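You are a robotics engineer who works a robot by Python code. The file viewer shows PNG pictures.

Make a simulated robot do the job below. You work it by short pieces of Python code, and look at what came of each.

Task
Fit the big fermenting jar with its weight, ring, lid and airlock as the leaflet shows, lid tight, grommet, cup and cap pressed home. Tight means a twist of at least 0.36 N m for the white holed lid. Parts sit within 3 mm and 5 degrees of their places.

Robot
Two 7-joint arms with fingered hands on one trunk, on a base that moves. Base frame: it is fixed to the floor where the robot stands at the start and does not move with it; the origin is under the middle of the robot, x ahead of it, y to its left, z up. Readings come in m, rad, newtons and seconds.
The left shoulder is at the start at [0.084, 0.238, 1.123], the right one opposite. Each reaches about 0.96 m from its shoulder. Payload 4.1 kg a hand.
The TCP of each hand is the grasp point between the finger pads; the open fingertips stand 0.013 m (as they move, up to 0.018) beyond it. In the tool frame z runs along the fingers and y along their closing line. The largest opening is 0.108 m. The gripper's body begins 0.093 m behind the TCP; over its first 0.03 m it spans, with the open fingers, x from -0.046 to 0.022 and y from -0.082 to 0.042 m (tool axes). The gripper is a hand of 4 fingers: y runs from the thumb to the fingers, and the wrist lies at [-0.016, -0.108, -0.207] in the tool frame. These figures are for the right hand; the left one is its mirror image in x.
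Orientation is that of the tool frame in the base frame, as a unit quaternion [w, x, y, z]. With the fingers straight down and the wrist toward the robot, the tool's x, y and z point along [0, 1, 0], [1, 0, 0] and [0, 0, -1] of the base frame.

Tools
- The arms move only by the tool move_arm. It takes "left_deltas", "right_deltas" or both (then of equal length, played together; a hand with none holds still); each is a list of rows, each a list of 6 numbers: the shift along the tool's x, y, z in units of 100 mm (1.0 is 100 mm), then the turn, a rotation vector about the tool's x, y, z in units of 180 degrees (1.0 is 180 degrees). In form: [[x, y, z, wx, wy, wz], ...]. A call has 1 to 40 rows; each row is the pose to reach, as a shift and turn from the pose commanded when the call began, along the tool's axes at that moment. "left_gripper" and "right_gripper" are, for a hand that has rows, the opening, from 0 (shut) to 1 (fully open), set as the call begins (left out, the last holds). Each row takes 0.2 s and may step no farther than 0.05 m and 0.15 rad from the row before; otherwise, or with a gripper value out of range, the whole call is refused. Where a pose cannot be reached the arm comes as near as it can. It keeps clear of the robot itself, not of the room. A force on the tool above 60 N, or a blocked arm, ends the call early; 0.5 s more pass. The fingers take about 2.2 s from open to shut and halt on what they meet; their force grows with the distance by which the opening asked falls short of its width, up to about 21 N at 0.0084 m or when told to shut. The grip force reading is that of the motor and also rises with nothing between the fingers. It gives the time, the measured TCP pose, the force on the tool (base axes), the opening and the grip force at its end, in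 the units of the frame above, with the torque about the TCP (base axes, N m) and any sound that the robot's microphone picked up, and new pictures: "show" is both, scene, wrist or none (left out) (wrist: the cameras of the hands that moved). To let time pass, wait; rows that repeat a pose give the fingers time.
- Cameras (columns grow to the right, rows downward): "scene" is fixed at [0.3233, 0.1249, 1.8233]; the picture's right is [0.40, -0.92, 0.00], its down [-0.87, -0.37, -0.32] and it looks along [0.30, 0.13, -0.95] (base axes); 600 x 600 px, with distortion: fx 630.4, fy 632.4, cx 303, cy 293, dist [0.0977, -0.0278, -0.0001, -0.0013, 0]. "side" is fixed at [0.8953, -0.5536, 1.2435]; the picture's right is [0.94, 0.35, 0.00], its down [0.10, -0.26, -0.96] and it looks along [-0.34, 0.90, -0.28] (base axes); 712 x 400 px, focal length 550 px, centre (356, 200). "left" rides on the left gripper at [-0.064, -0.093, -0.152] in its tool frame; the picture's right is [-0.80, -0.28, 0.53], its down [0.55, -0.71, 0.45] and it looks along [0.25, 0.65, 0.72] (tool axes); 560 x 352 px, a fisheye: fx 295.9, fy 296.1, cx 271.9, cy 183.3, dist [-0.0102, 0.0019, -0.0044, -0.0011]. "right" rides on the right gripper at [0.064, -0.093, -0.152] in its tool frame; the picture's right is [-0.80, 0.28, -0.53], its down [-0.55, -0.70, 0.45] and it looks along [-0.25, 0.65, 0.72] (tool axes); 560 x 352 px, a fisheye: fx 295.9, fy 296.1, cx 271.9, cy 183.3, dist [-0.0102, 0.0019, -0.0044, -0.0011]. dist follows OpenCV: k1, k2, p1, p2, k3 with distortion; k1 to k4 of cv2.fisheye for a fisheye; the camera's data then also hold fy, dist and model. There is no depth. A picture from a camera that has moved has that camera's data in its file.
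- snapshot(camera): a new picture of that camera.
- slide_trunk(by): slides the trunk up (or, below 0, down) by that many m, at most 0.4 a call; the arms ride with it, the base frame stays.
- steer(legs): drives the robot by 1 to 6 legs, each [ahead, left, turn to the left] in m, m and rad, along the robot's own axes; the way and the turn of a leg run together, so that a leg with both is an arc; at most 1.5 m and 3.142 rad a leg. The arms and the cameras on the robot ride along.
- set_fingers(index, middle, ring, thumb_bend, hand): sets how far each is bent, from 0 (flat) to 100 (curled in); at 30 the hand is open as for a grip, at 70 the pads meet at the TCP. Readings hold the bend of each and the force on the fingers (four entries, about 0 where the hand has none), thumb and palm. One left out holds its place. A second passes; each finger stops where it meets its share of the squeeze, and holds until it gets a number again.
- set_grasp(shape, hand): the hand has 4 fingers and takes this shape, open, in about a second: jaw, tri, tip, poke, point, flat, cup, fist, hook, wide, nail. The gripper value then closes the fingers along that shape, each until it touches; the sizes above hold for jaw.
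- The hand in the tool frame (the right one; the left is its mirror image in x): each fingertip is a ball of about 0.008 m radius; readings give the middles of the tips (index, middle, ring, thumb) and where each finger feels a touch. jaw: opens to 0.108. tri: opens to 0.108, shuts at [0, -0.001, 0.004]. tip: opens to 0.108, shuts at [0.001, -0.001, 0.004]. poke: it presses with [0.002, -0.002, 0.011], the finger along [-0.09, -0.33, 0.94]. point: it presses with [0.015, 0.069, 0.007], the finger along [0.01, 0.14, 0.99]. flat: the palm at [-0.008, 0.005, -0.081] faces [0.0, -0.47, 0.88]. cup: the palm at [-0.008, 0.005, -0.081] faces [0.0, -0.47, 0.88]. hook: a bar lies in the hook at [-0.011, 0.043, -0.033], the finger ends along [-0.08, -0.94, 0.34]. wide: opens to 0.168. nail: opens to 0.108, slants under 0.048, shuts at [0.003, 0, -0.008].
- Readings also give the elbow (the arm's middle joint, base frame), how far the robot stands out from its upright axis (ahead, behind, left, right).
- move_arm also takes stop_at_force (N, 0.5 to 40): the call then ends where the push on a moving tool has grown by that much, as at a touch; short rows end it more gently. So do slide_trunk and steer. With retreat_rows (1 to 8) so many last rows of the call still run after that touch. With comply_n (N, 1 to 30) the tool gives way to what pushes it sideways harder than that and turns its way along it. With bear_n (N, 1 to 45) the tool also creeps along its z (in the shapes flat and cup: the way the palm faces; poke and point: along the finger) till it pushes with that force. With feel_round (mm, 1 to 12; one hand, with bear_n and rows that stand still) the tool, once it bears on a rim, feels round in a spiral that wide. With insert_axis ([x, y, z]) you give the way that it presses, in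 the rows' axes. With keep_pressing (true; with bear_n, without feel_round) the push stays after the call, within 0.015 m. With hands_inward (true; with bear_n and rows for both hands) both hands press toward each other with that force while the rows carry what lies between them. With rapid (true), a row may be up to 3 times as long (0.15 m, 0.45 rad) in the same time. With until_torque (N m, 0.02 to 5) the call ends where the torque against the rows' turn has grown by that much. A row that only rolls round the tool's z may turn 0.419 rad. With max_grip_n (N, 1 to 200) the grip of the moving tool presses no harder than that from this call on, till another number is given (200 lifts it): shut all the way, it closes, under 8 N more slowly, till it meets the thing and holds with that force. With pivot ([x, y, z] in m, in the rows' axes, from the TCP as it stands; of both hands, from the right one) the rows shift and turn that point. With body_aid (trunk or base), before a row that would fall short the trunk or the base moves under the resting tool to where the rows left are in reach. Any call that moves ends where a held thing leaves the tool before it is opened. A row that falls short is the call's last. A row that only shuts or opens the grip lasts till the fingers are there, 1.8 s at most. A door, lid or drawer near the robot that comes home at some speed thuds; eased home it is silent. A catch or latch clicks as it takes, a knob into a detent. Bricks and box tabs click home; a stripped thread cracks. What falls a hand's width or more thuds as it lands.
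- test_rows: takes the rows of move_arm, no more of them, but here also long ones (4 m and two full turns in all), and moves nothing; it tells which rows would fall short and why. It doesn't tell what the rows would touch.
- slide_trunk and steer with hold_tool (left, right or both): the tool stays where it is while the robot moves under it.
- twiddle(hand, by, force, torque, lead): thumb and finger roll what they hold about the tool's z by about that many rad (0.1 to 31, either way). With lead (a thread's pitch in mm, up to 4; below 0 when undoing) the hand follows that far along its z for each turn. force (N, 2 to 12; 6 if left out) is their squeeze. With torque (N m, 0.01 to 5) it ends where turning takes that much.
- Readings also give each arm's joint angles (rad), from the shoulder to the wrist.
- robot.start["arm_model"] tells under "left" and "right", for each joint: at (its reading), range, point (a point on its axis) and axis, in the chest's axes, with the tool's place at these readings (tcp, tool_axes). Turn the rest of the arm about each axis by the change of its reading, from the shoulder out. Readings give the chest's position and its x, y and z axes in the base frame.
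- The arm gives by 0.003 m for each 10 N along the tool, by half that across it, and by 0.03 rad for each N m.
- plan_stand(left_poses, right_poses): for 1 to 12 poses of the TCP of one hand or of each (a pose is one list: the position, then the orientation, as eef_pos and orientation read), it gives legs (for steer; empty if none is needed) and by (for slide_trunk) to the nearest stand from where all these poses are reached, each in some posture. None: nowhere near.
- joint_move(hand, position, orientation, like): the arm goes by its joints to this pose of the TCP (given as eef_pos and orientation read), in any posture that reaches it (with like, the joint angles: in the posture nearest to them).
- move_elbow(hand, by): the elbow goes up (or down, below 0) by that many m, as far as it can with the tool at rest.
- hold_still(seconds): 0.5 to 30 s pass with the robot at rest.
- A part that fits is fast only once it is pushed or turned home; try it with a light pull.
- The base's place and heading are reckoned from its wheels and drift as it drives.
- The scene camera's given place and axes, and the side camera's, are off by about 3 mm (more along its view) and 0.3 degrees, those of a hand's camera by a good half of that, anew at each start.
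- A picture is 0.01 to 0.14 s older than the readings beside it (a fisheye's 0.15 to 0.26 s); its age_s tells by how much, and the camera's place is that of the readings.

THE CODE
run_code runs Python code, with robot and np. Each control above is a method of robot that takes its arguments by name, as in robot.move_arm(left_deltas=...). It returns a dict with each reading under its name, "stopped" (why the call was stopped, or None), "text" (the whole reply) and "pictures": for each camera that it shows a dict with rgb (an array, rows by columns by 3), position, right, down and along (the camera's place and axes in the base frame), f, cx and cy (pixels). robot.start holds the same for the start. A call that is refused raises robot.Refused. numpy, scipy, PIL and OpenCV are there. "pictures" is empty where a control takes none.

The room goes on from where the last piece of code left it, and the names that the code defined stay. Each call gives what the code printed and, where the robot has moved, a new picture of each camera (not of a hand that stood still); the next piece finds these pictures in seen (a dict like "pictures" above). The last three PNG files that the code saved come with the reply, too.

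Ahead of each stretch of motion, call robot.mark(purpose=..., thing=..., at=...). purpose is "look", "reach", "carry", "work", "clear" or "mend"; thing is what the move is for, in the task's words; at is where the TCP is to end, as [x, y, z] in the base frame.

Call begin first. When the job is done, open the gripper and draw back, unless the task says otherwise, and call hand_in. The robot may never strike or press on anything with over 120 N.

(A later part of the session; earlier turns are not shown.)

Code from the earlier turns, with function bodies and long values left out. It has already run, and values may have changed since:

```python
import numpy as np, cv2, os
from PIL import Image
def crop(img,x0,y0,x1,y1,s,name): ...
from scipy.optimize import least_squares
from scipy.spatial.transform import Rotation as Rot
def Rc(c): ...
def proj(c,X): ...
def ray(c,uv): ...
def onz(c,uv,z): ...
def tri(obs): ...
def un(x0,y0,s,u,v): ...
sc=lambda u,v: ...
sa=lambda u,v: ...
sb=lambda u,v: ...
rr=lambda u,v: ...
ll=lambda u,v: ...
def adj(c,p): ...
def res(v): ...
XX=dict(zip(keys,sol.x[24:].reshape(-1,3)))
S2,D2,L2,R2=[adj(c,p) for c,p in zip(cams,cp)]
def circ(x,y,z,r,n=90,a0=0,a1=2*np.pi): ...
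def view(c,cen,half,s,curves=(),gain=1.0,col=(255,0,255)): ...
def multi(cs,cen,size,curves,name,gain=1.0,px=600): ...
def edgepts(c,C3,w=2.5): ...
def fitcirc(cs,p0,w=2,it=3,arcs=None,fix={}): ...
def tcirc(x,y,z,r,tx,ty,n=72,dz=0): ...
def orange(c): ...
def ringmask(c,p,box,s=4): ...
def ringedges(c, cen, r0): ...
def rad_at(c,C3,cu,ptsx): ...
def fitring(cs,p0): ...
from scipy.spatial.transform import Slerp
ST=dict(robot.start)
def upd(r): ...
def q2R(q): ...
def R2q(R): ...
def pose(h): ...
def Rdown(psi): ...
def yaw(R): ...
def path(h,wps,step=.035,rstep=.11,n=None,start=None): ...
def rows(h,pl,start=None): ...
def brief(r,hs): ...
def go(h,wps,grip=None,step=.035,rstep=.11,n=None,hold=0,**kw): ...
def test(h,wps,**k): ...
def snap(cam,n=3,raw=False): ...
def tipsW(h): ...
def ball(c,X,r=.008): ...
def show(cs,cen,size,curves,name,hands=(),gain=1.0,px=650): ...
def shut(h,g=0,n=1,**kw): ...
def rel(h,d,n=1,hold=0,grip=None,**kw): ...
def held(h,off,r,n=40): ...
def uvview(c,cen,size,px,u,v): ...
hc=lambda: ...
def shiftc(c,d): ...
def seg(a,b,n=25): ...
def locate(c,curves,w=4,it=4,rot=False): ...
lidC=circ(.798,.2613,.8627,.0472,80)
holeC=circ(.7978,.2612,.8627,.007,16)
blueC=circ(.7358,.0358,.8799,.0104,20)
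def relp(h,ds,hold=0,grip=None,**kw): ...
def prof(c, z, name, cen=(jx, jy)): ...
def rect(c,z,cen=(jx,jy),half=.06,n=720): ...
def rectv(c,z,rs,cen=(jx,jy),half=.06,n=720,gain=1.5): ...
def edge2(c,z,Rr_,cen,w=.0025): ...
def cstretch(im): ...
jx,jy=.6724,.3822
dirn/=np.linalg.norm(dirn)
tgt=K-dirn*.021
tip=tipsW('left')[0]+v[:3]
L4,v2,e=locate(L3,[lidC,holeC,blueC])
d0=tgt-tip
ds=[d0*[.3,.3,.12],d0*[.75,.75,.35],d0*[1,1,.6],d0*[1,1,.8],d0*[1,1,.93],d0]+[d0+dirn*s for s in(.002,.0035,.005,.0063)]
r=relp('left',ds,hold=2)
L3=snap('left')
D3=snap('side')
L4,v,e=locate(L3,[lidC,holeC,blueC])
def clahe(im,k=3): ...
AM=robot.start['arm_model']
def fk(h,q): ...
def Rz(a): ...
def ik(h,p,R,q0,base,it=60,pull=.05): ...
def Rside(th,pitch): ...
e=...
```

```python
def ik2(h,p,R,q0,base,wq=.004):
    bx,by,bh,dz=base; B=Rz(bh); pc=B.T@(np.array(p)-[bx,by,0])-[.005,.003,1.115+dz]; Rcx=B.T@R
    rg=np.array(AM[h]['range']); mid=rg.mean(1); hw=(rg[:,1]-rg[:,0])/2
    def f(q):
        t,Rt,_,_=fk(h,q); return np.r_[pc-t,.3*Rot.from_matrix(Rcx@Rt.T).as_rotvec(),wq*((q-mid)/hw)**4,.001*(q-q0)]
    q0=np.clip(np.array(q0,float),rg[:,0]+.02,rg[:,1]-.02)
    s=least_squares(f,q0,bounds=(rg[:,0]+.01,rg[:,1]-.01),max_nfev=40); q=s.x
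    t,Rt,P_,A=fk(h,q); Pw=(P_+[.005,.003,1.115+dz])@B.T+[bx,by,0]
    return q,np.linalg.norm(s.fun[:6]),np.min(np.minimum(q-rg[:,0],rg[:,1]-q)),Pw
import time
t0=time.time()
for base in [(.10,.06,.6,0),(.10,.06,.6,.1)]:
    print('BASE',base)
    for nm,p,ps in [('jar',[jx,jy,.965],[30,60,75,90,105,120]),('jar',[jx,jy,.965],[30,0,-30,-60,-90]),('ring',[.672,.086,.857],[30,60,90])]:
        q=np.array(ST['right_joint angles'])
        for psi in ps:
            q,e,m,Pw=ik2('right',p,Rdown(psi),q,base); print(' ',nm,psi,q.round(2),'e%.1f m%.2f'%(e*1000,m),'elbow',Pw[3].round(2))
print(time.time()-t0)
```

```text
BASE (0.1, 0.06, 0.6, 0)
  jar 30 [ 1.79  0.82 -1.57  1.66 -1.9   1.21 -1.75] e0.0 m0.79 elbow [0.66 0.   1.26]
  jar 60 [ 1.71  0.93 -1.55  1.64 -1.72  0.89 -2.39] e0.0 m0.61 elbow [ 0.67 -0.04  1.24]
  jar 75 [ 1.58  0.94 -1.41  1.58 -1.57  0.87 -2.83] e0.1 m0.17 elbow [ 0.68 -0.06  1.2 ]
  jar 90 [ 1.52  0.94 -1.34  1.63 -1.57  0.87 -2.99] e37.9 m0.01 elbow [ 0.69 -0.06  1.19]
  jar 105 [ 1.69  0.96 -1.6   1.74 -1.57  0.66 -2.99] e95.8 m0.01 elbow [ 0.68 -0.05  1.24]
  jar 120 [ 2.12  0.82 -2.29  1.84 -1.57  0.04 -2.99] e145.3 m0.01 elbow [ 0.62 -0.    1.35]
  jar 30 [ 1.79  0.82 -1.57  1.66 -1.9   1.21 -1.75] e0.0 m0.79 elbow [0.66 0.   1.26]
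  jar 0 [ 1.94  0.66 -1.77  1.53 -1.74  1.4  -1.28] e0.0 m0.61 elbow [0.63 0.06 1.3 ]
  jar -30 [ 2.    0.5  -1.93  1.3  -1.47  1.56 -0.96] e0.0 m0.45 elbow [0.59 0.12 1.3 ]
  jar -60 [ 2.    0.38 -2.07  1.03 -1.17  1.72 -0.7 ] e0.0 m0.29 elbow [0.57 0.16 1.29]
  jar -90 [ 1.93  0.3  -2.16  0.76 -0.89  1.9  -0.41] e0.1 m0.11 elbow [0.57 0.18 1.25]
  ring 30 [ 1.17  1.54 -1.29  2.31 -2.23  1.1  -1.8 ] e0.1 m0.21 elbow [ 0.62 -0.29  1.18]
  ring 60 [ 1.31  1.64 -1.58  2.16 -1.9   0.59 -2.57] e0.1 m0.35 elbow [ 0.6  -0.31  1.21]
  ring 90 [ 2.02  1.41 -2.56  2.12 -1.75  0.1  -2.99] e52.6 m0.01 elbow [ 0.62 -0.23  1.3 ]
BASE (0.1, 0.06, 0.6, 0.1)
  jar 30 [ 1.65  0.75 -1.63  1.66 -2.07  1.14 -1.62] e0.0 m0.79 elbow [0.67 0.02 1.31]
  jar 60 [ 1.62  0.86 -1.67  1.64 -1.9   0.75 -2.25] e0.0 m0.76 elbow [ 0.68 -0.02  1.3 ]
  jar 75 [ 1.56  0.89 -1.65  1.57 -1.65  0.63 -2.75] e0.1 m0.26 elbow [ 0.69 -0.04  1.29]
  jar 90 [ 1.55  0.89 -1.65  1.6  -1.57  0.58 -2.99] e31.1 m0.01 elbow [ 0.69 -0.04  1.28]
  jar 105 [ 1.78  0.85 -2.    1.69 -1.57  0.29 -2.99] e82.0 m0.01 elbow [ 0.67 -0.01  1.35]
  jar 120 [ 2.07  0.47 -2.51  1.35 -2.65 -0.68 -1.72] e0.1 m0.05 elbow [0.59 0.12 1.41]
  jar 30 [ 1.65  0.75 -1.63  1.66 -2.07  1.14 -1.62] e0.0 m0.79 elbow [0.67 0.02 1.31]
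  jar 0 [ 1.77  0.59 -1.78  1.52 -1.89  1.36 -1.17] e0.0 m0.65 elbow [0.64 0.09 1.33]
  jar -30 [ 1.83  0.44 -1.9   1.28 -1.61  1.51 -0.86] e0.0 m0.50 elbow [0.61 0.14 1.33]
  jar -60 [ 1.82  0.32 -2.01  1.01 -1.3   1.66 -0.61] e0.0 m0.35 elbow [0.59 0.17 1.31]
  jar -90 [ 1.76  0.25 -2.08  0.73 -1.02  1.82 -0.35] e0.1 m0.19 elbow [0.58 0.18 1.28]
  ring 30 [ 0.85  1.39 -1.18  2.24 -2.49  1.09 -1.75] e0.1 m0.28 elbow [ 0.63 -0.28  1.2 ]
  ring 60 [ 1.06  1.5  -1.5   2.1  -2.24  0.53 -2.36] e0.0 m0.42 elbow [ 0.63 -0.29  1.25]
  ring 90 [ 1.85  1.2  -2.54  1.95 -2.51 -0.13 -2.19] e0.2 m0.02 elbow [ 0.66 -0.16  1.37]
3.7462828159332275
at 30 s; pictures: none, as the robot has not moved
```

```python
base=(0,0,0,0)
def RsideR(th,pitch):
    a=np.radians(th); b=np.radians(pitch); z=np.array([np.cos(a)*np.cos(b),np.sin(a)*np.cos(b),-np.sin(b)]); y=np.array([np.sin(a),-np.cos(a),0]); return np.c_[np.cross(y,z),y,z]
for th in [40,50,60,70]:
  for pitch in [15,30]:
    q=np.array(ST['right_joint angles']); p0,R0=pose('right')
    pl=path('right',[([jx,jy,.895],RsideR(th,pitch))],n=6)
    for p_,R_ in pl: q,e,m,Pw=ik2('right',p_,R_,q,base)
    print(th,pitch,q.round(2),'e%.1f m%.2f'%(e*1000,m),'elbow',Pw[3].round(2),'wrist',Pw[5].round(2))
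for nm,p,ps in [('jar',[jx,jy,.965],[0,30,60,90,120,150]),('jar',[jx,jy,.965],[0,-30,-60,-90,-120,-150,-180]),('ring',[.672,.086,.857],[0,-45,-90]),('lid',[.798,.261,.853],[0,30,60,90]),('grom',[.7535,.131,.858],[-55,0,35]),('blue',[.736,.036,.87],[-45,0]),('cup',[.556,.166,.92],[-45,0]),('cap',[.574,.133,.856],[-45,0]),('top',[jx,jy,1.08],[-45,0])]:
    q=np.array(ST['left_joint angles'])
    for psi in ps:
        q,e,m,Pw=ik2('left',p,Rdown(psi),q,base); print(' ',nm,psi,q.round(2),'e%.1f m%.2f'%(e*1000,m),'elbow',Pw[3].round(2))
```

```text
40 15 [ 1.66 -0.39 -1.56  0.69 -2.85  1.28  0.06] e8.3 m0.01 elbow [0.37 0.03 1.08] wrist [0.45 0.32 0.94]
40 30 [ 1.64 -0.39 -1.3   0.61 -2.82  1.29 -0.33] e4.2 m0.01 elbow [0.37 0.03 1.09] wrist [0.46 0.34 0.99]
50 15 [ 1.81 -0.36 -1.87  0.78 -2.61  1.09  0.25] e0.2 m0.04 elbow [0.37 0.03 1.12] wrist [0.46 0.3  0.93]
50 30 [ 1.83 -0.31 -1.74  0.72 -2.38  1.05 -0.17] e0.1 m0.09 elbow [0.38 0.03 1.14] wrist [0.47 0.31 0.98]
60 15 [ 1.85 -0.28 -1.94  0.92 -2.69  0.95  0.36] e0.1 m0.12 elbow [0.39 0.01 1.14] wrist [0.48 0.26 0.93]
60 30 [ 1.85 -0.22 -1.79  0.86 -2.42  0.89 -0.14] e0.1 m0.18 elbow [0.4  0.   1.16] wrist [0.49 0.27 0.98]
70 15 [ 1.87 -0.21 -2.    1.01 -2.84  0.81  0.49] e0.1 m0.03 elbow [ 0.4  -0.    1.16] wrist [0.5  0.23 0.93]
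70 30 [ 1.84 -0.14 -1.81  0.94 -2.49  0.72 -0.15] e0.1 m0.26 elbow [ 0.41 -0.02  1.16] wrist [0.51 0.24 0.98]
  jar 0 [ 0.9   1.31 -0.75  1.96  1.08 -1.25  0.86] e0.0 m0.56 elbow [0.28 0.57 1.1 ]
  jar 30 [ 1.26  1.35 -1.24  2.    0.99 -1.4   1.54] e0.0 m0.52 elbow [0.3  0.56 1.17]
  jar 60 [ 1.63  1.24 -1.69  1.92  1.18 -1.55  2.09] e0.0 m0.46 elbow [0.34 0.51 1.24]
  jar 90 [ 1.84  1.07 -1.95  1.73  1.53 -1.63  2.49] e0.0 m0.38 elbow [0.38 0.45 1.28]
  jar 120 [ 1.92  0.89 -2.13  1.44  1.92 -1.68  2.76] e0.1 m0.24 elbow [0.41 0.38 1.3 ]
  jar 150 [ 1.9   0.75 -2.25  1.09  2.29 -1.79  2.98] e0.1 m0.02 elbow [0.43 0.34 1.28]
  jar 0 [ 0.9   1.31 -0.75  1.96  1.08 -1.25  0.86] e0.0 m0.56 elbow [0.28 0.57 1.1 ]
  jar -30 [ 0.92  1.34 -0.72  1.82  1.48 -1.08  0.16] e0.0 m0.69 elbow [0.27 0.58 1.12]
  jar -60 [ 0.99  1.25 -0.67  1.57  1.85 -1.27 -0.56] e0.0 m0.73 elbow [0.3  0.56 1.11]
  jar -90 [ 1.21  1.16 -0.88  1.27  2.11 -1.55 -1.17] e0.0 m0.46 elbow [0.35 0.52 1.14]
  jar -120 [ 1.47  1.03 -1.27  0.95  2.31 -1.81 -1.76] e0.1 m0.20 elbow [0.4  0.46 1.18]
  jar -150 [ 1.63  0.85 -1.65  0.74  2.38 -2.   -2.35] e0.3 m0.01 elbow [0.43 0.39 1.21]
  jar -180 [ 1.73  0.78 -1.94  0.83  2.34 -2.   -2.86] e0.4 m0.01 elbow [0.44 0.36 1.23]
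  ring 0 [ 1.18  0.77 -1.26  1.94  0.7  -1.41  1.47] e0.0 m0.57 elbow [0.42 0.41 1.05]
  ring -45 [ 1.16  0.88 -1.2   1.88  1.08 -0.94  0.54] e0.0 m0.63 elbow [0.4  0.45 1.07]
  ring -90 [ 1.15  0.75 -0.96  1.56  1.73 -1.19 -0.66] e0.0 m0.82 elbow [0.42 0.41 1.05]
  lid 0 [ 1.01  0.8  -0.9   1.48  0.79 -1.2   0.85] e0.0 m0.81 elbow [0.39 0.44 1.01]
  lid 30 [ 1.21  0.81 -1.26  1.46  0.79 -1.36  1.52] e0.0 m0.65 elbow [0.42 0.42 1.07]
  lid 60 [ 1.45  0.71 -1.61  1.31  1.08 -1.49  2.04] e0.0 m0.51 elbow [0.45 0.37 1.13]
  lid 90 [ 1.58  0.5  -1.83  0.94  1.47 -1.6   2.32] e0.0 m0.40 elbow [0.47 0.28 1.15]
  grom -55 [ 1.05  0.69 -0.8   1.48  1.29 -1.15 -0.14] e0.0 m0.86 elbow [0.41 0.41 1.01]
  grom 0 [ 1.12  0.72 -1.1   1.66  0.72 -1.32  1.18] e0.0 m0.69 elbow [0.42 0.4  1.03]
  grom 35 [ 1.45  0.68 -1.55  1.59  0.94 -1.47  1.94] e0.0 m0.54 elbow [0.46 0.36 1.13]
  blue -45 [ 1.11  0.6  -0.94  1.58  1.06 -1.14  0.32] e0.0 m0.87 elbow [0.43 0.36 1.01]
  blue 0 [ 1.28  0.6  -1.26  1.65  0.76 -1.36  1.37] e0.1 m0.65 elbow [0.45 0.35 1.06]
  cup -45 [ 0.83  1.08 -0.72  2.32  1.14 -1.25  0.53] e0.1 m0.19 elbow [0.32 0.53 1.03]
  cup 0 [ 1.2   1.12 -1.25  2.43  0.8  -1.49  1.61] e0.1 m0.08 elbow [0.36 0.51 1.12]
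  cap -45 [ 0.8   0.95 -0.85  2.23  0.96 -1.2   0.53] e0.0 m0.29 elbow [0.33 0.5  0.99]
  cap 0 [ 1.12  0.97 -1.32  2.31  0.64 -1.48  1.63] e0.1 m0.21 elbow [0.38 0.48 1.07]
  top -45 [ 1.13  1.3  -0.61  1.62  1.75 -1.37 -0.19] e0.0 m0.64 elbow [0.3  0.56 1.15]
  top 0 [ 1.29  1.43 -0.96  1.9   1.33 -1.28  0.83] e0.0 m0.61 elbow [0.28 0.57 1.2 ]
at 30 s; pictures: none, as the robot has not moved
```

```python
CMD={'left':(np.array([.668,.3684,.968]),Rdown(-.05)),'right':(np.array([.4873,.0177,1.1305]),Rdown(0.05))}
def after(r,h,rw,free=True):
    p0,R0=CMD[h]; a=np.array(rw[-1]); pm,Rm=pose(h)
    if r.get('stopped') is None:
        p=p0+R0@a[:3]/10; R=R0@Rot.from_rotvec(a[3:]*np.pi).as_matrix()
        print('  meas-cmd',h,((pm-p)*1000).round(1),'rot',Rot.from_matrix(Rm@R.T).as_rotvec().round(3))
        if free: p=p+.25*(pm-p); R=Rot.from_rotvec(.25*Rot.from_matrix(Rm@R.T).as_rotvec()).as_matrix()@R
        CMD[h]=(p,R)
    else: CMD[h]=(pm,Rm)
def send(h,rw,grip=None,free=True,**kw):
    a={h+'_deltas':rw}
    if grip is not None:a[h+'_gripper']=grip
    r=upd(robot.move_arm(**a,**kw)); brief(r,[h]); after(r,h,rw,free)
    if 'bear_n' in kw or 'comply_n' in kw: CMD[h]=pose(h)
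    return r
def plan(h,wps,step=.035,rstep=.11,n=None,soft=True):
    pl=path(h,wps,step,rstep,n,start=CMD[h])
    if soft and len(pl)>1:   # ease the last row in two
        (pa,Ra),(pb,Rb)=pl[-2],pl[-1]; pl.insert(-1,(pa+.72*(pb-pa),Slerp([0,1],Rot.from_matrix([Ra,Rb]))(.72).as_matrix()))
    return rows(h,pl,start=CMD[h])
def go(h,wps,grip=None,step=.035,rstep=.11,n=None,hold=0,soft=True,**kw):
    rw=plan(h,wps,step,rstep,n,soft); rw+=[rw[-1]]*hold
    return send(h,rw,grip,**kw)
def relp(h,ds,hold=0,grip=None,**kw):
    p,R=CMD[h]; rw=[np.r_[R.T@np.array(d[:3],float)*10,(R.T@np.array(d[3:],float)/np.pi if len(d)>3 else np.zeros(3))].tolist() for d in ds]; rw+=[rw[-1]]*hold
    return send(h,rw,grip,**kw)
def test(h,wps,**k):
    r=robot.test_rows(**{h+'_deltas':plan(h,wps,**k)}); print(r['text'])
robot.mark(purpose='clear',thing='glass weight',at=[.668,.366,1.012])
r=relp('left',[[0,-.0015,.003],[0,-.002,.015],[0,-.002,.033],[0,-.002,.044]])
robot.mark(purpose='reach',thing='orange ring',at=[.675,.086,.86])
r=upd(robot.set_grasp(shape='tri',hand='left')); brief(r,['left'])
L3=snap('left'); D3=snap('side'); L4,v,e=locate(L3,[lidC,holeC,blueC]); print(v.round(4),e)
Image.fromarray(np.hstack([clahe(rectv(L4,.967,[.0105,.042],cen=(jx,jy),half=.05,n=750,gain=1)),rectv(L4,.9545,[.034],cen=(jx,jy),half=.05,n=750)])).save('a.png')
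print('knob',fitcirc([L4],[jx,jy,.9664,.0105],w=2.5,fix={2:.9664}))
show([D3],[jx,jy,.96],.055,[circ(jx,jy,.9545,.034,40),circ(jx,jy,.9665,.0105,20)],'b.png',px=750,gain=1.6)
test('left',[([.672,.25,1.03],Rdown(-45)),([.672,.10,.95],Rdown(-88)),([.672,.086,.86],Rdown(-90))])
```

```text
t 31.0 stopped: None
left p [0.6676 0.3669 1.0115] yaw -0.1 z [-0.001  0.001 -1.   ] F [-0.3, 0.5, -0.3] T [-0.02, 0.03, -0.04] w 0.0003 gf 0.1
  tips [[-0.0017, 0.0011, 0.0036], [0.0093, -0.0036, -0.0512], [0.0273, -0.0073, -0.0608], [-0.0056, -0.0031, -0.0441]] ff [0.0, 0.0, 0.1, 0.1, 0.1, 0.0] bend [71.0, 93.0, 95.0, 100.0]
  q [0.848, 1.155, -0.45, 1.974, 1.042, -1.538, 0.789] elbow [0.2973, 0.5475, 1.0651]
  > left joints allow a turn about the tool's z of: [3.316, -2.793]
  meas-cmd left [-0.4  0.5 -0.5] rot [ 0.001  0.001 -0.001]
t 31.9 stopped: None
left p [0.6676 0.3669 1.0114] yaw -0.1 z [-0.001  0.001 -1.   ] F [-0.4, -0.7, 0.7] T [0.0, -0.01, -0.01] w 0.1027 gf 0.0
  tips [[-0.0073, 0.0568, 0.0053], [0.0099, 0.0526, 0.0051], [0.0273, -0.0073, -0.0608], [0.0071, -0.0583, 0.0033]] ff [0.0, 0.0, 0.0, 0.0, 0.0, 0.0] bend [32.0, 36.0, 95.0, 27.0]
  q [0.848, 1.155, -0.45, 1.974, 1.042, -1.538, 0.789] elbow [0.2973, 0.5475, 1.0651]
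[-0.0015  0.0006  0.0004  0.     -0.      0.    ] 0.11659177229135273
knob (array([0.6725, 0.3837, 0.9664, 0.0103]), np.float64(0.24))
every row is in reach
left fingertips at the last pose, as now bent (base frame): [[0.664, 0.029, 0.855], [0.682, 0.033, 0.855], [0.699, 0.094, 0.92], [0.679, 0.144, 0.857]]
at 32 s; pictures: scene, left, side, a.png, b.png
```

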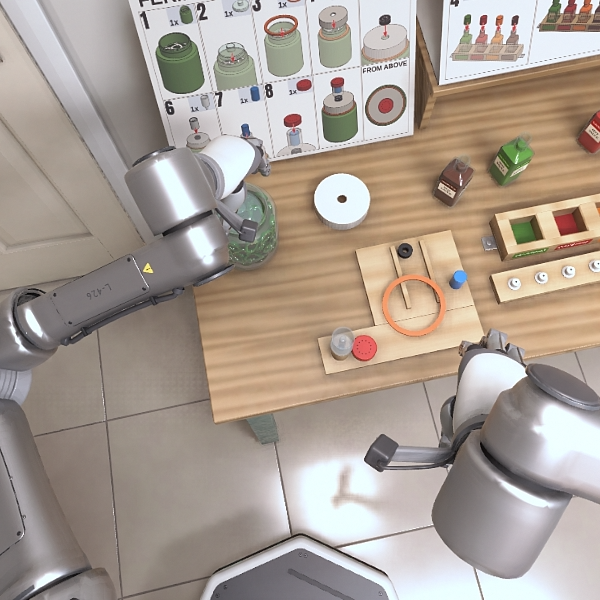

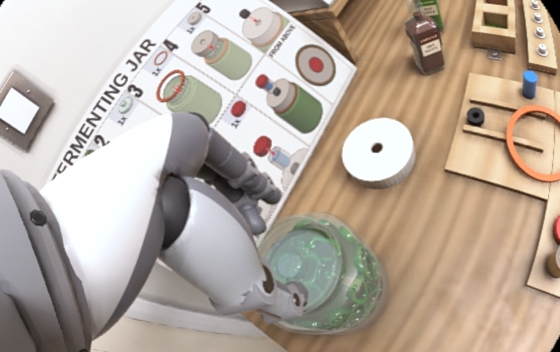

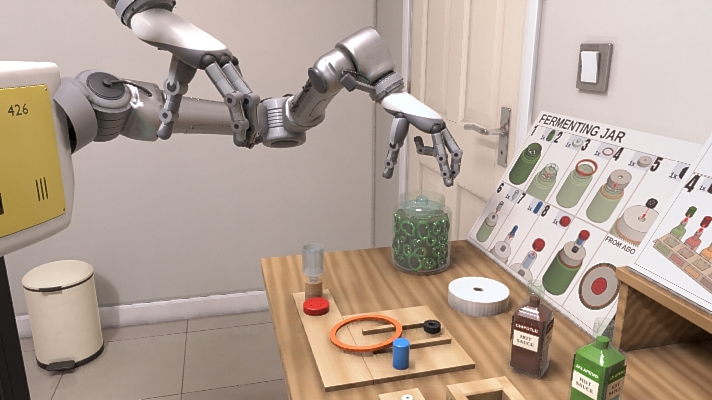

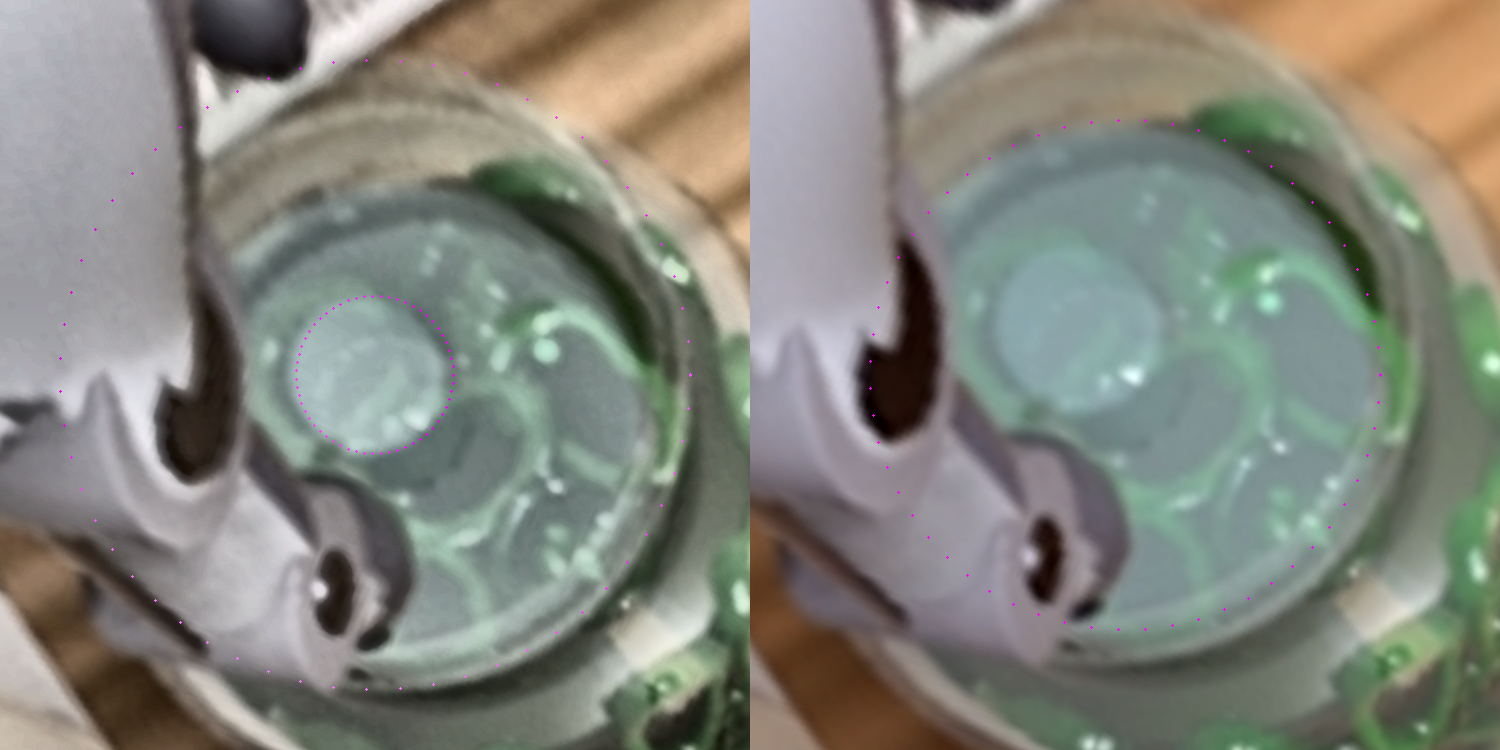

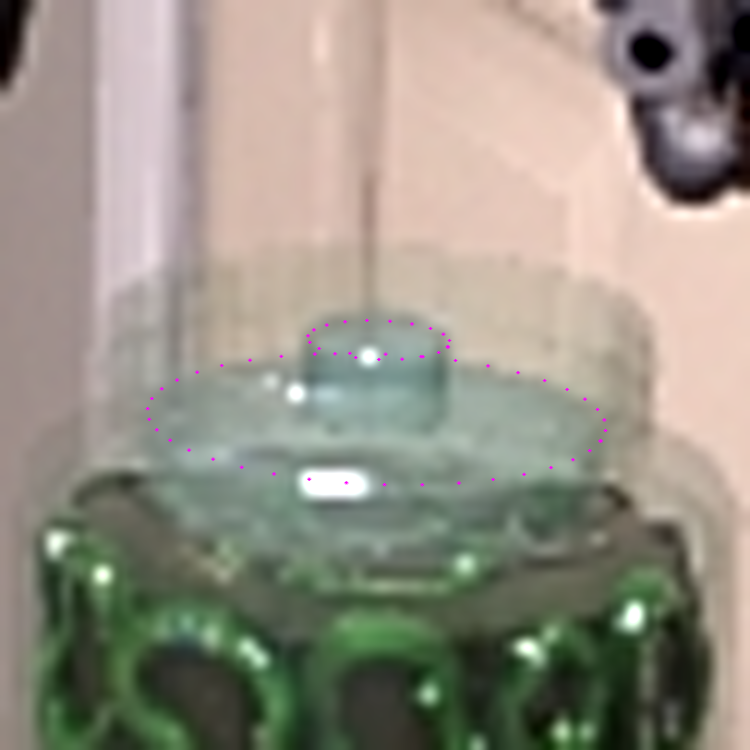

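```python
r=go('left',[([.670,.26,1.012],Rdown(-42)),([.674,.12,.95],Rdown(-84)),([.675,.086,.885],Rdown(-90))],grip=1,hold=1)
L3=snap('left'); D3=snap('side')
rc=[tcirc(.672,.0859,.8543,.0505,-.003,-.0986),tcirc(.672,.0859,.8543,.0425,-.003,-.0986)]
show([L3,D3],[.672,.086,.865],.085,rc,'a.png',['left'],px=800,gain=1.0)
```

```text
t 36.1 stopped: None
left p [0.6756 0.0846 0.8845] yaw -89.8 z [-0.     0.002 -1.   ] F [-0.3, 0.5, 0.3] T [-0.04, -0.01, 0.02] w 0.1042 gf 0.0
  tips [[-0.0101, 0.061, 0.0039], [0.0091, 0.0623, 0.0039], [0.0273, -0.0073, -0.0608], [0.0071, -0.0609, 0.0037]] ff [0.0, 0.0, 0.0, 0.0, 0.1, 0.0] bend [31.0, 30.0, 95.0, 33.0]
  q [1.037, 0.63, -0.654, 1.571, 1.546, -1.443, -0.614] elbow [0.42, 0.3859, 1.0005]
  > left joints allow a turn about the tool's z of: [2.443, -1.92]
  meas-cmd left [ 0.6 -1.4 -0.5] rot [0.002 0.    0.004]
at 36 s; pictures: scene, left, side, a.png
```

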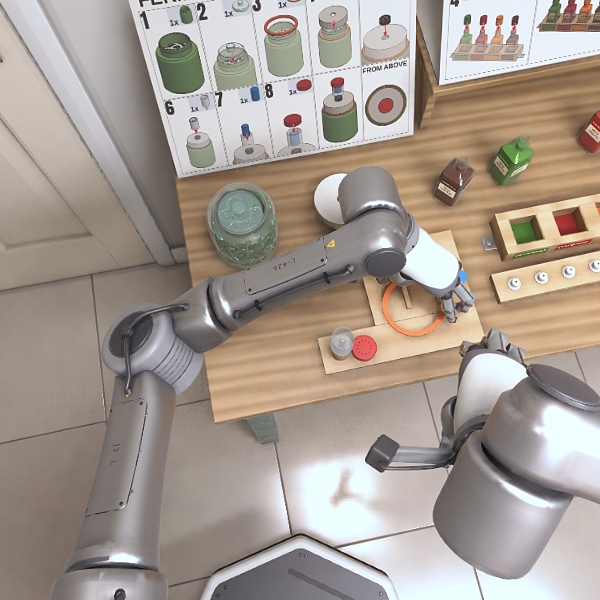

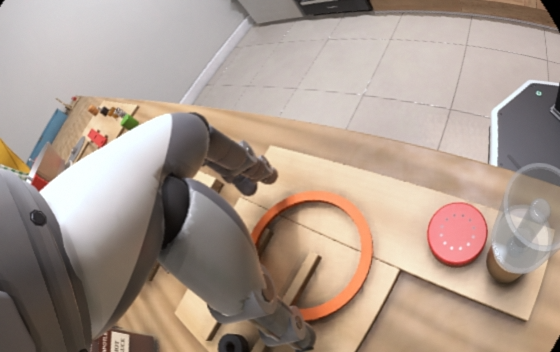

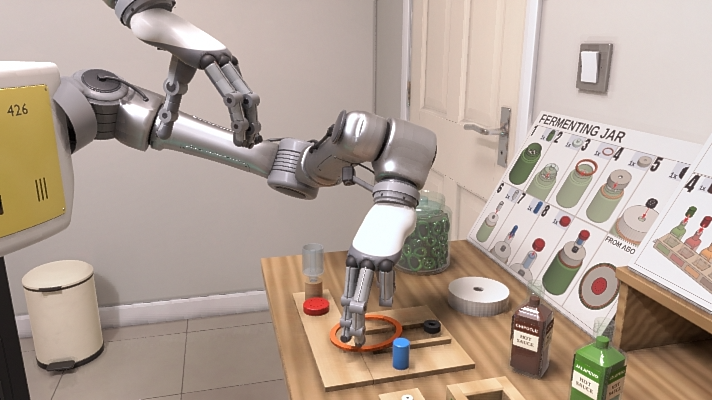

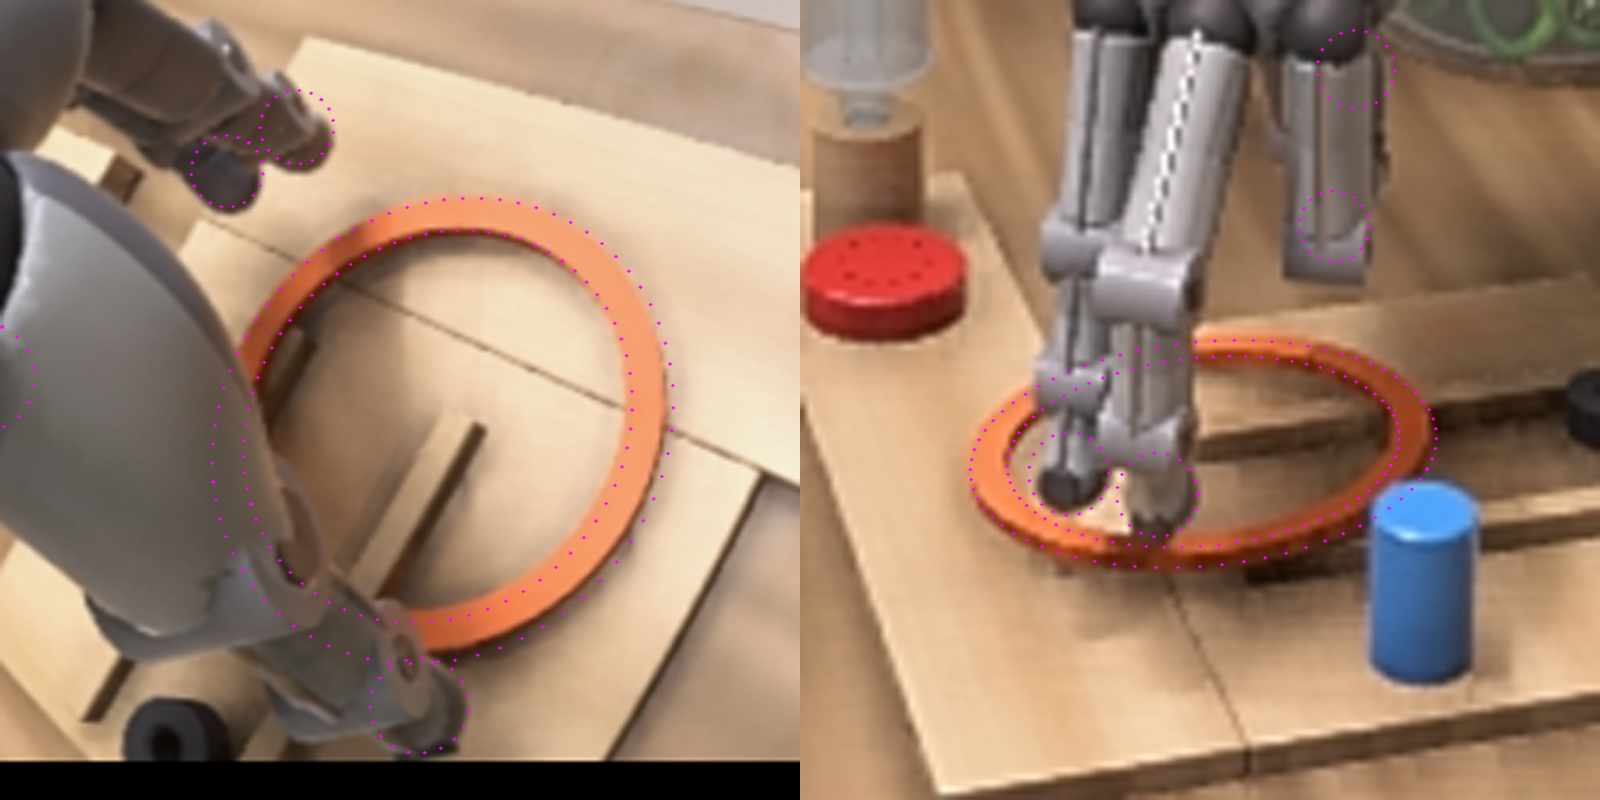

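```python
B=lambda k:np.r_[XX[k][:2],.8464]
def segp(a,b,f0=.08,f1=.92): return seg(B(a)+(B(b)-B(a))*f0,B(a)+(B(b)-B(a))*f1)
redC=circ(.5745,.1333,.8578,.0203,40)
boardC=[segp('b3','b6'),segp('b4','b3'),segp('b5','b1',.08,.5),segp('b5','b7',.3,.6)]
L4,v,e=locate(L3,boardC+[redC],w=3); print(v.round(4),e)
def fitring2(cs,p0,w=2.0):
    p=np.array(p0,float)
    def curves(q,c):
        x,y,z,ro,ri,h,tx,ty=q; d=np.array([x,y])-np.array(c['position'][:2]); a=np.arctan2(d[1],d[0]); Rm=Rot.from_rotvec([tx,ty,0]).as_matrix()
        arc=lambda r,dz,a0,hw:circ(0,0,dz,r,40,a0-hw,a0+hw)@Rm.T+[x,y,z]
        return [arc(ro,0,a,1.5),arc(ri,0,a+np.pi,1.3),arc(ro,-h,a+np.pi,1.1),arc(ri,-h,a,1.0)]
    for it in range(4):
        E=[]
        for c in cs:
            im=c['rgb'].astype(float); o=np.clip((im[...,0]-im[...,1])/(im[...,0]+10)*600,0,255); cc=dict(c); cc['rgb']=np.dstack([o]*3)
            E.append([edgepts(cc,C,w) for C in curves(p,c)])
        def f(q): return np.concatenate([((proj(c,C)-e[0])*e[1]).sum(1)*(e[2]>3) for c,Ec in zip(cs,E) for C,e in zip(curves(q,c),Ec)])
        s=least_squares(f,p,loss='cauchy',f_scale=.3,x_scale=[.001]*6+[.02]*2); p=s.x; w=max(1.2,w*.75)
    return p.round(4),np.median(abs(s.fun)).round(2)
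p0=[.672,.0859,.856,.0505,.0425,.003,0,-.0986]
print(fitring2([S2,D2],p0)); pr,e=fitring2([S2,D2,L4],p0); print(pr,e)
rc=[tcirc(*pr[:4],*pr[6:]),tcirc(*pr[:3],pr[4],*pr[6:])]
p,R=pose('left'); print('true tcp',p+v[:3],'cmd',CMD['left'][0])
show([L4,D2],[.672,.086,.856],.065,rc+boardC,'a.png',px=800)
```

```text
[-0.001   0.0019  0.0018 -0.     -0.      0.    ] 0.19058375127751154
(array([ 0.6713,  0.0859,  0.8561,  0.0504,  0.0417,  0.0041, -0.0127,
       -0.1065]), np.float64(0.2))
[ 0.6712  0.0859  0.8561  0.05    0.0417  0.0041 -0.0056 -0.1078] 0.21
true tcp [0.67457377 0.08648887 0.88633259] cmd [0.67515  0.08565  0.884875]
at 36 s; pictures: a.png
```

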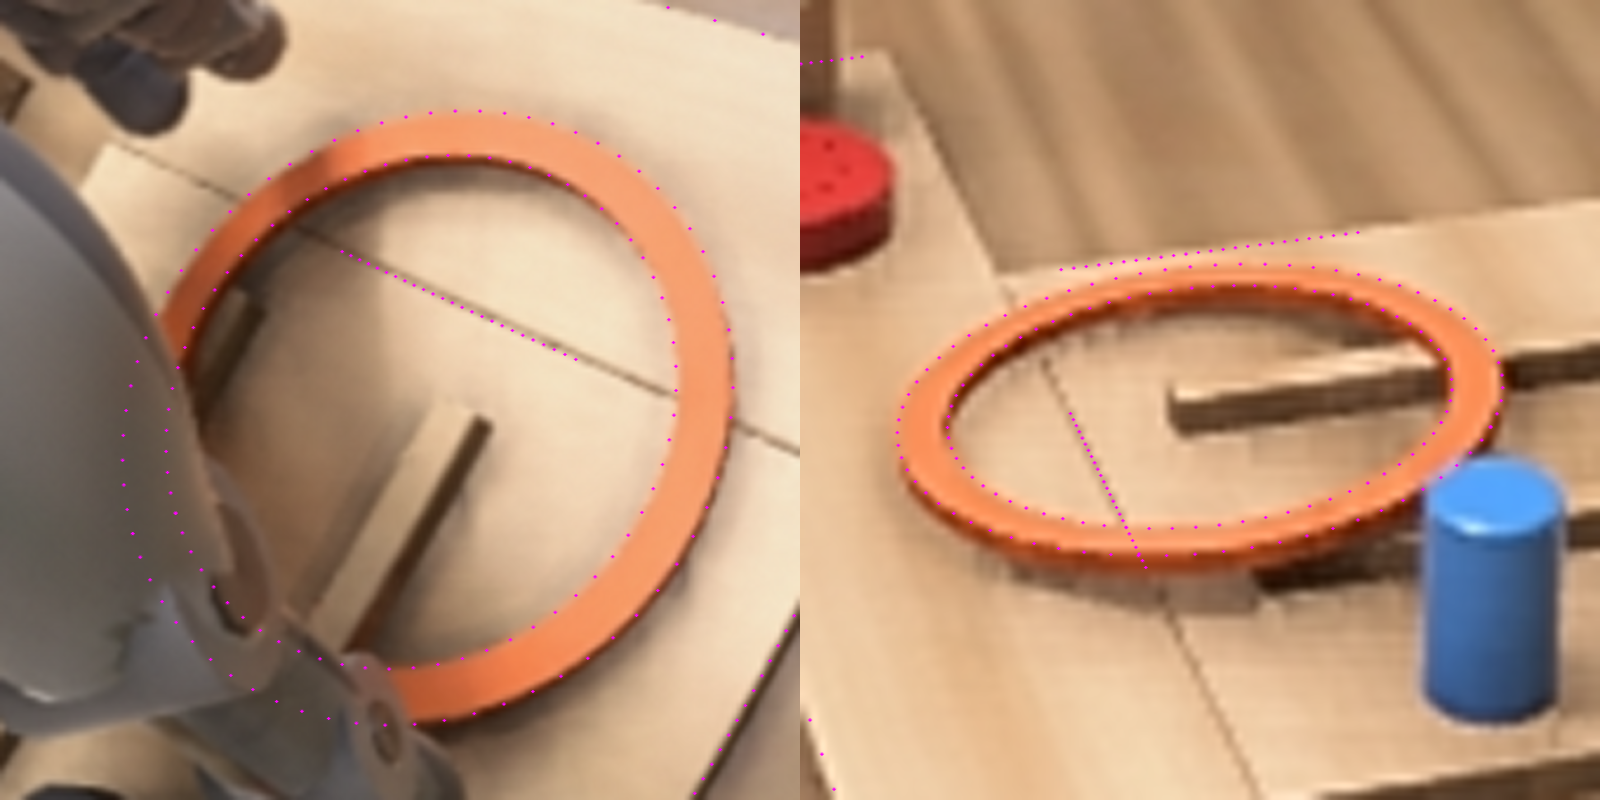

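```python
robot.mark(purpose='reach',thing='orange ring',at=[.6745,.0859,.859])
r=relp('left',[[0,-.0006,-z] for z in(.005,.010,.015,.019,.022,.024,.0255,.027,.028)],stop_at_force=2.5)
L3=snap('left'); D3=snap('side')
show([L3,D3],[.672,.086,.856],.075,[],'a.png',['left'],px=800)
```

```text
t 38.4 stopped: stopped in row 9 (left hand): the force on the tool changed by as much as was asked; the commanded pose now lies on the row's line, as far along as the tool got
left p [0.6764 0.0839 0.8605] yaw -89.8 z [-0.002 -0.002 -1.   ] F [0.0, -0.8, 1.5] T [-0.12, -0.03, 0.06] w 0.1043 gf 0.1
  tips [[-0.0101, 0.061, 0.0039], [0.009, 0.0608, 0.0046], [0.0273, -0.0073, -0.0608], [0.0071, -0.0609, 0.0037]] ff [0.0, 1.6, 0.0, 0.0, 0.0, 0.1] bend [31.0, 30.0, 95.0, 33.0]
  q [1.007, 0.618, -0.668, 1.559, 1.524, -1.417, -0.642] elbow [0.4136, 0.3854, 0.9898]
  > left_touch: [-, [0.0113, 0.0639, 0.013], -, -]
  > left joints allow a turn about the tool's z of: [2.443, -2.094]
  > stopped in row 9 (left hand): the force on the tool changed by as much as was asked; the commanded pose now lies on the row's line, as far along as the tool got
at 38 s; pictures: scene, left, side, a.png
```

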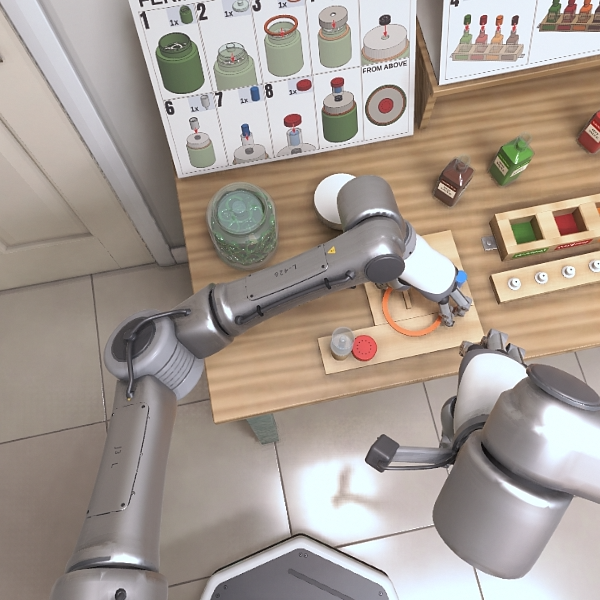

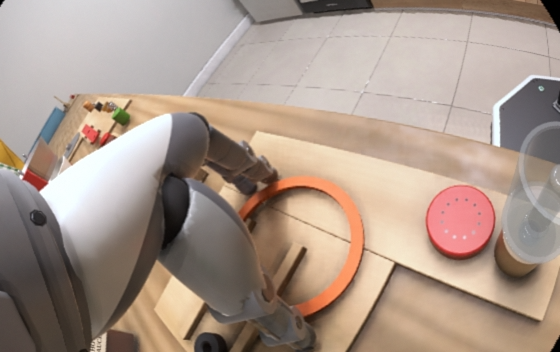

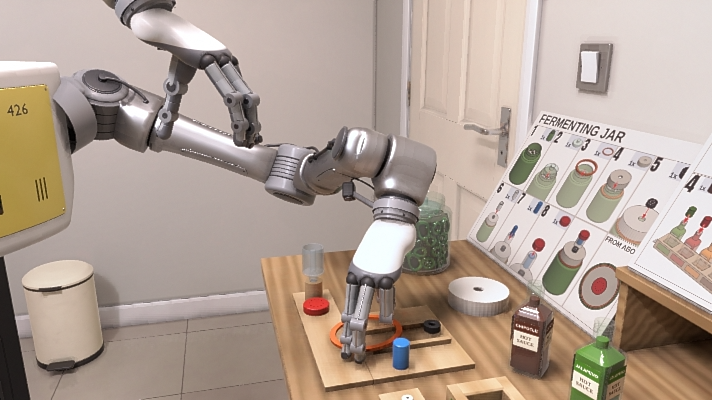

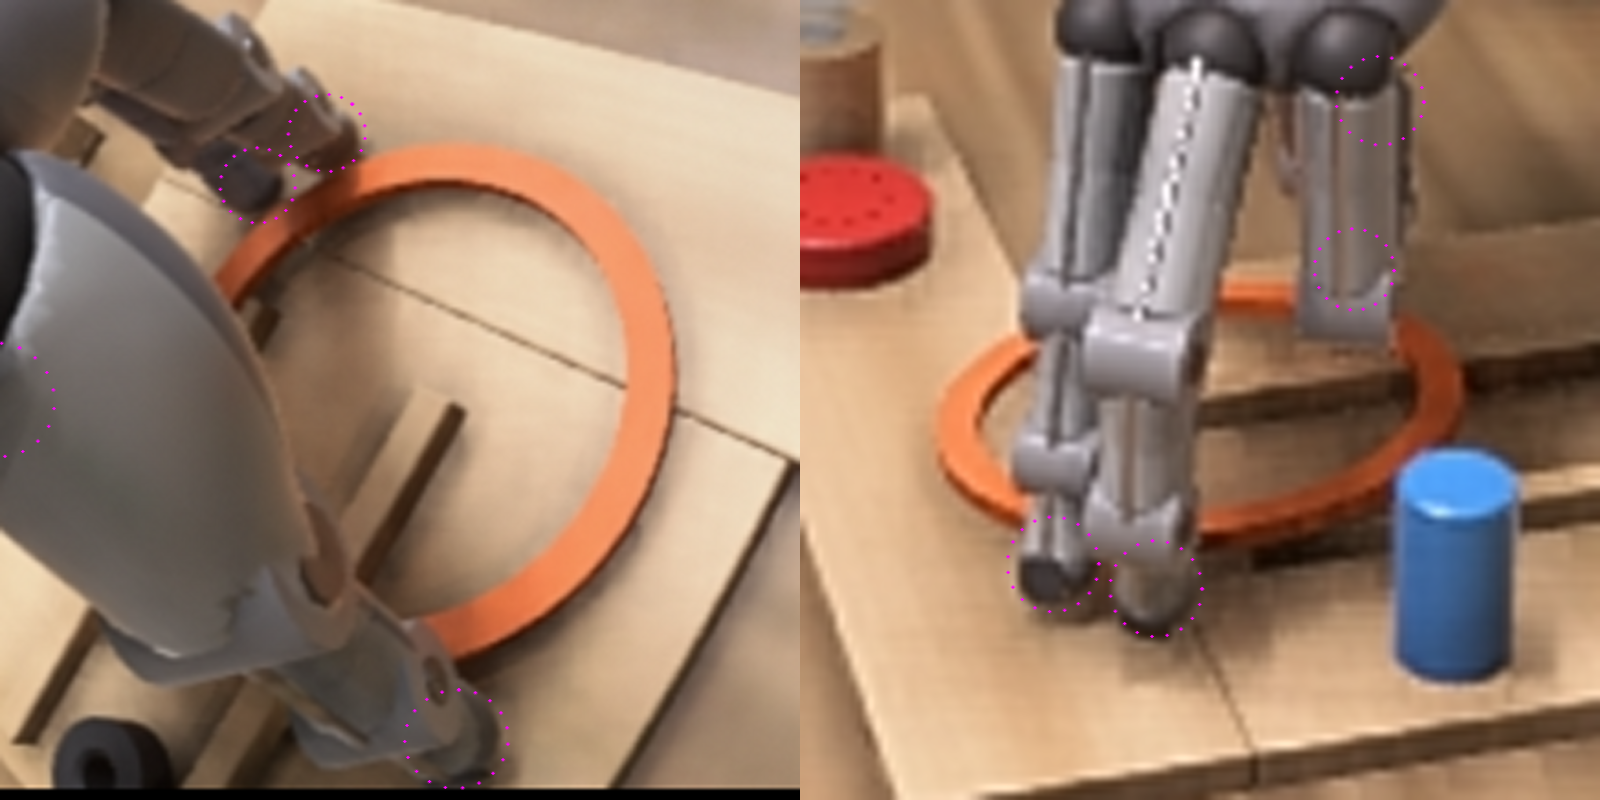

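```python
def shut(h,g=0,n=1,**kw): return send(h,[[0]*6]*n,g,**kw)
r=shut('left',0,n=4,max_grip_n=8,bear_n=1.5)
L3=snap('left'); D3=snap('side')
show([L3,D3],[.672,.086,.856],.075,[],'a.png',['left'],px=800)
```

```text
t 39.9 stopped: None
left p [0.6764 0.084  0.8605] yaw -89.8 z [-0.     0.002 -1.   ] F [0.2, 0.4, 0.9] T [0.0, 0.01, 0.02] w 0.0962 gf 7.5
  tips [[-0.009, 0.0587, 0.005], [0.0093, 0.0551, 0.0037], [0.0272, -0.0091, -0.0621], [0.006, -0.0533, 0.0032]] ff [1.3, 4.6, 0.0, 0.1, 6.0, 0.1] bend [33.0, 35.0, 97.0, 35.0]
  q [1.009, 0.616, -0.668, 1.557, 1.524, -1.419, -0.641] elbow [0.4175, 0.3865, 0.9886]
  > left_mean force: [0.01, -0.15, 1.27]
  > left_touch: [[-0.0107, 0.0512, 0.0031], [0.0082, 0.0505, 0.0037], -, [0.004, -0.0461, 0.0032]]
  > right_mean force: [0.01, -0.04, 0.03]
  > left joints allow a turn about the tool's z of: [2.443, -2.094]
  meas-cmd left [0.  0.1 0. ] rot [ 0.004 -0.002 -0.   ]
at 40 s; pictures: scene, left, side, a.png
```

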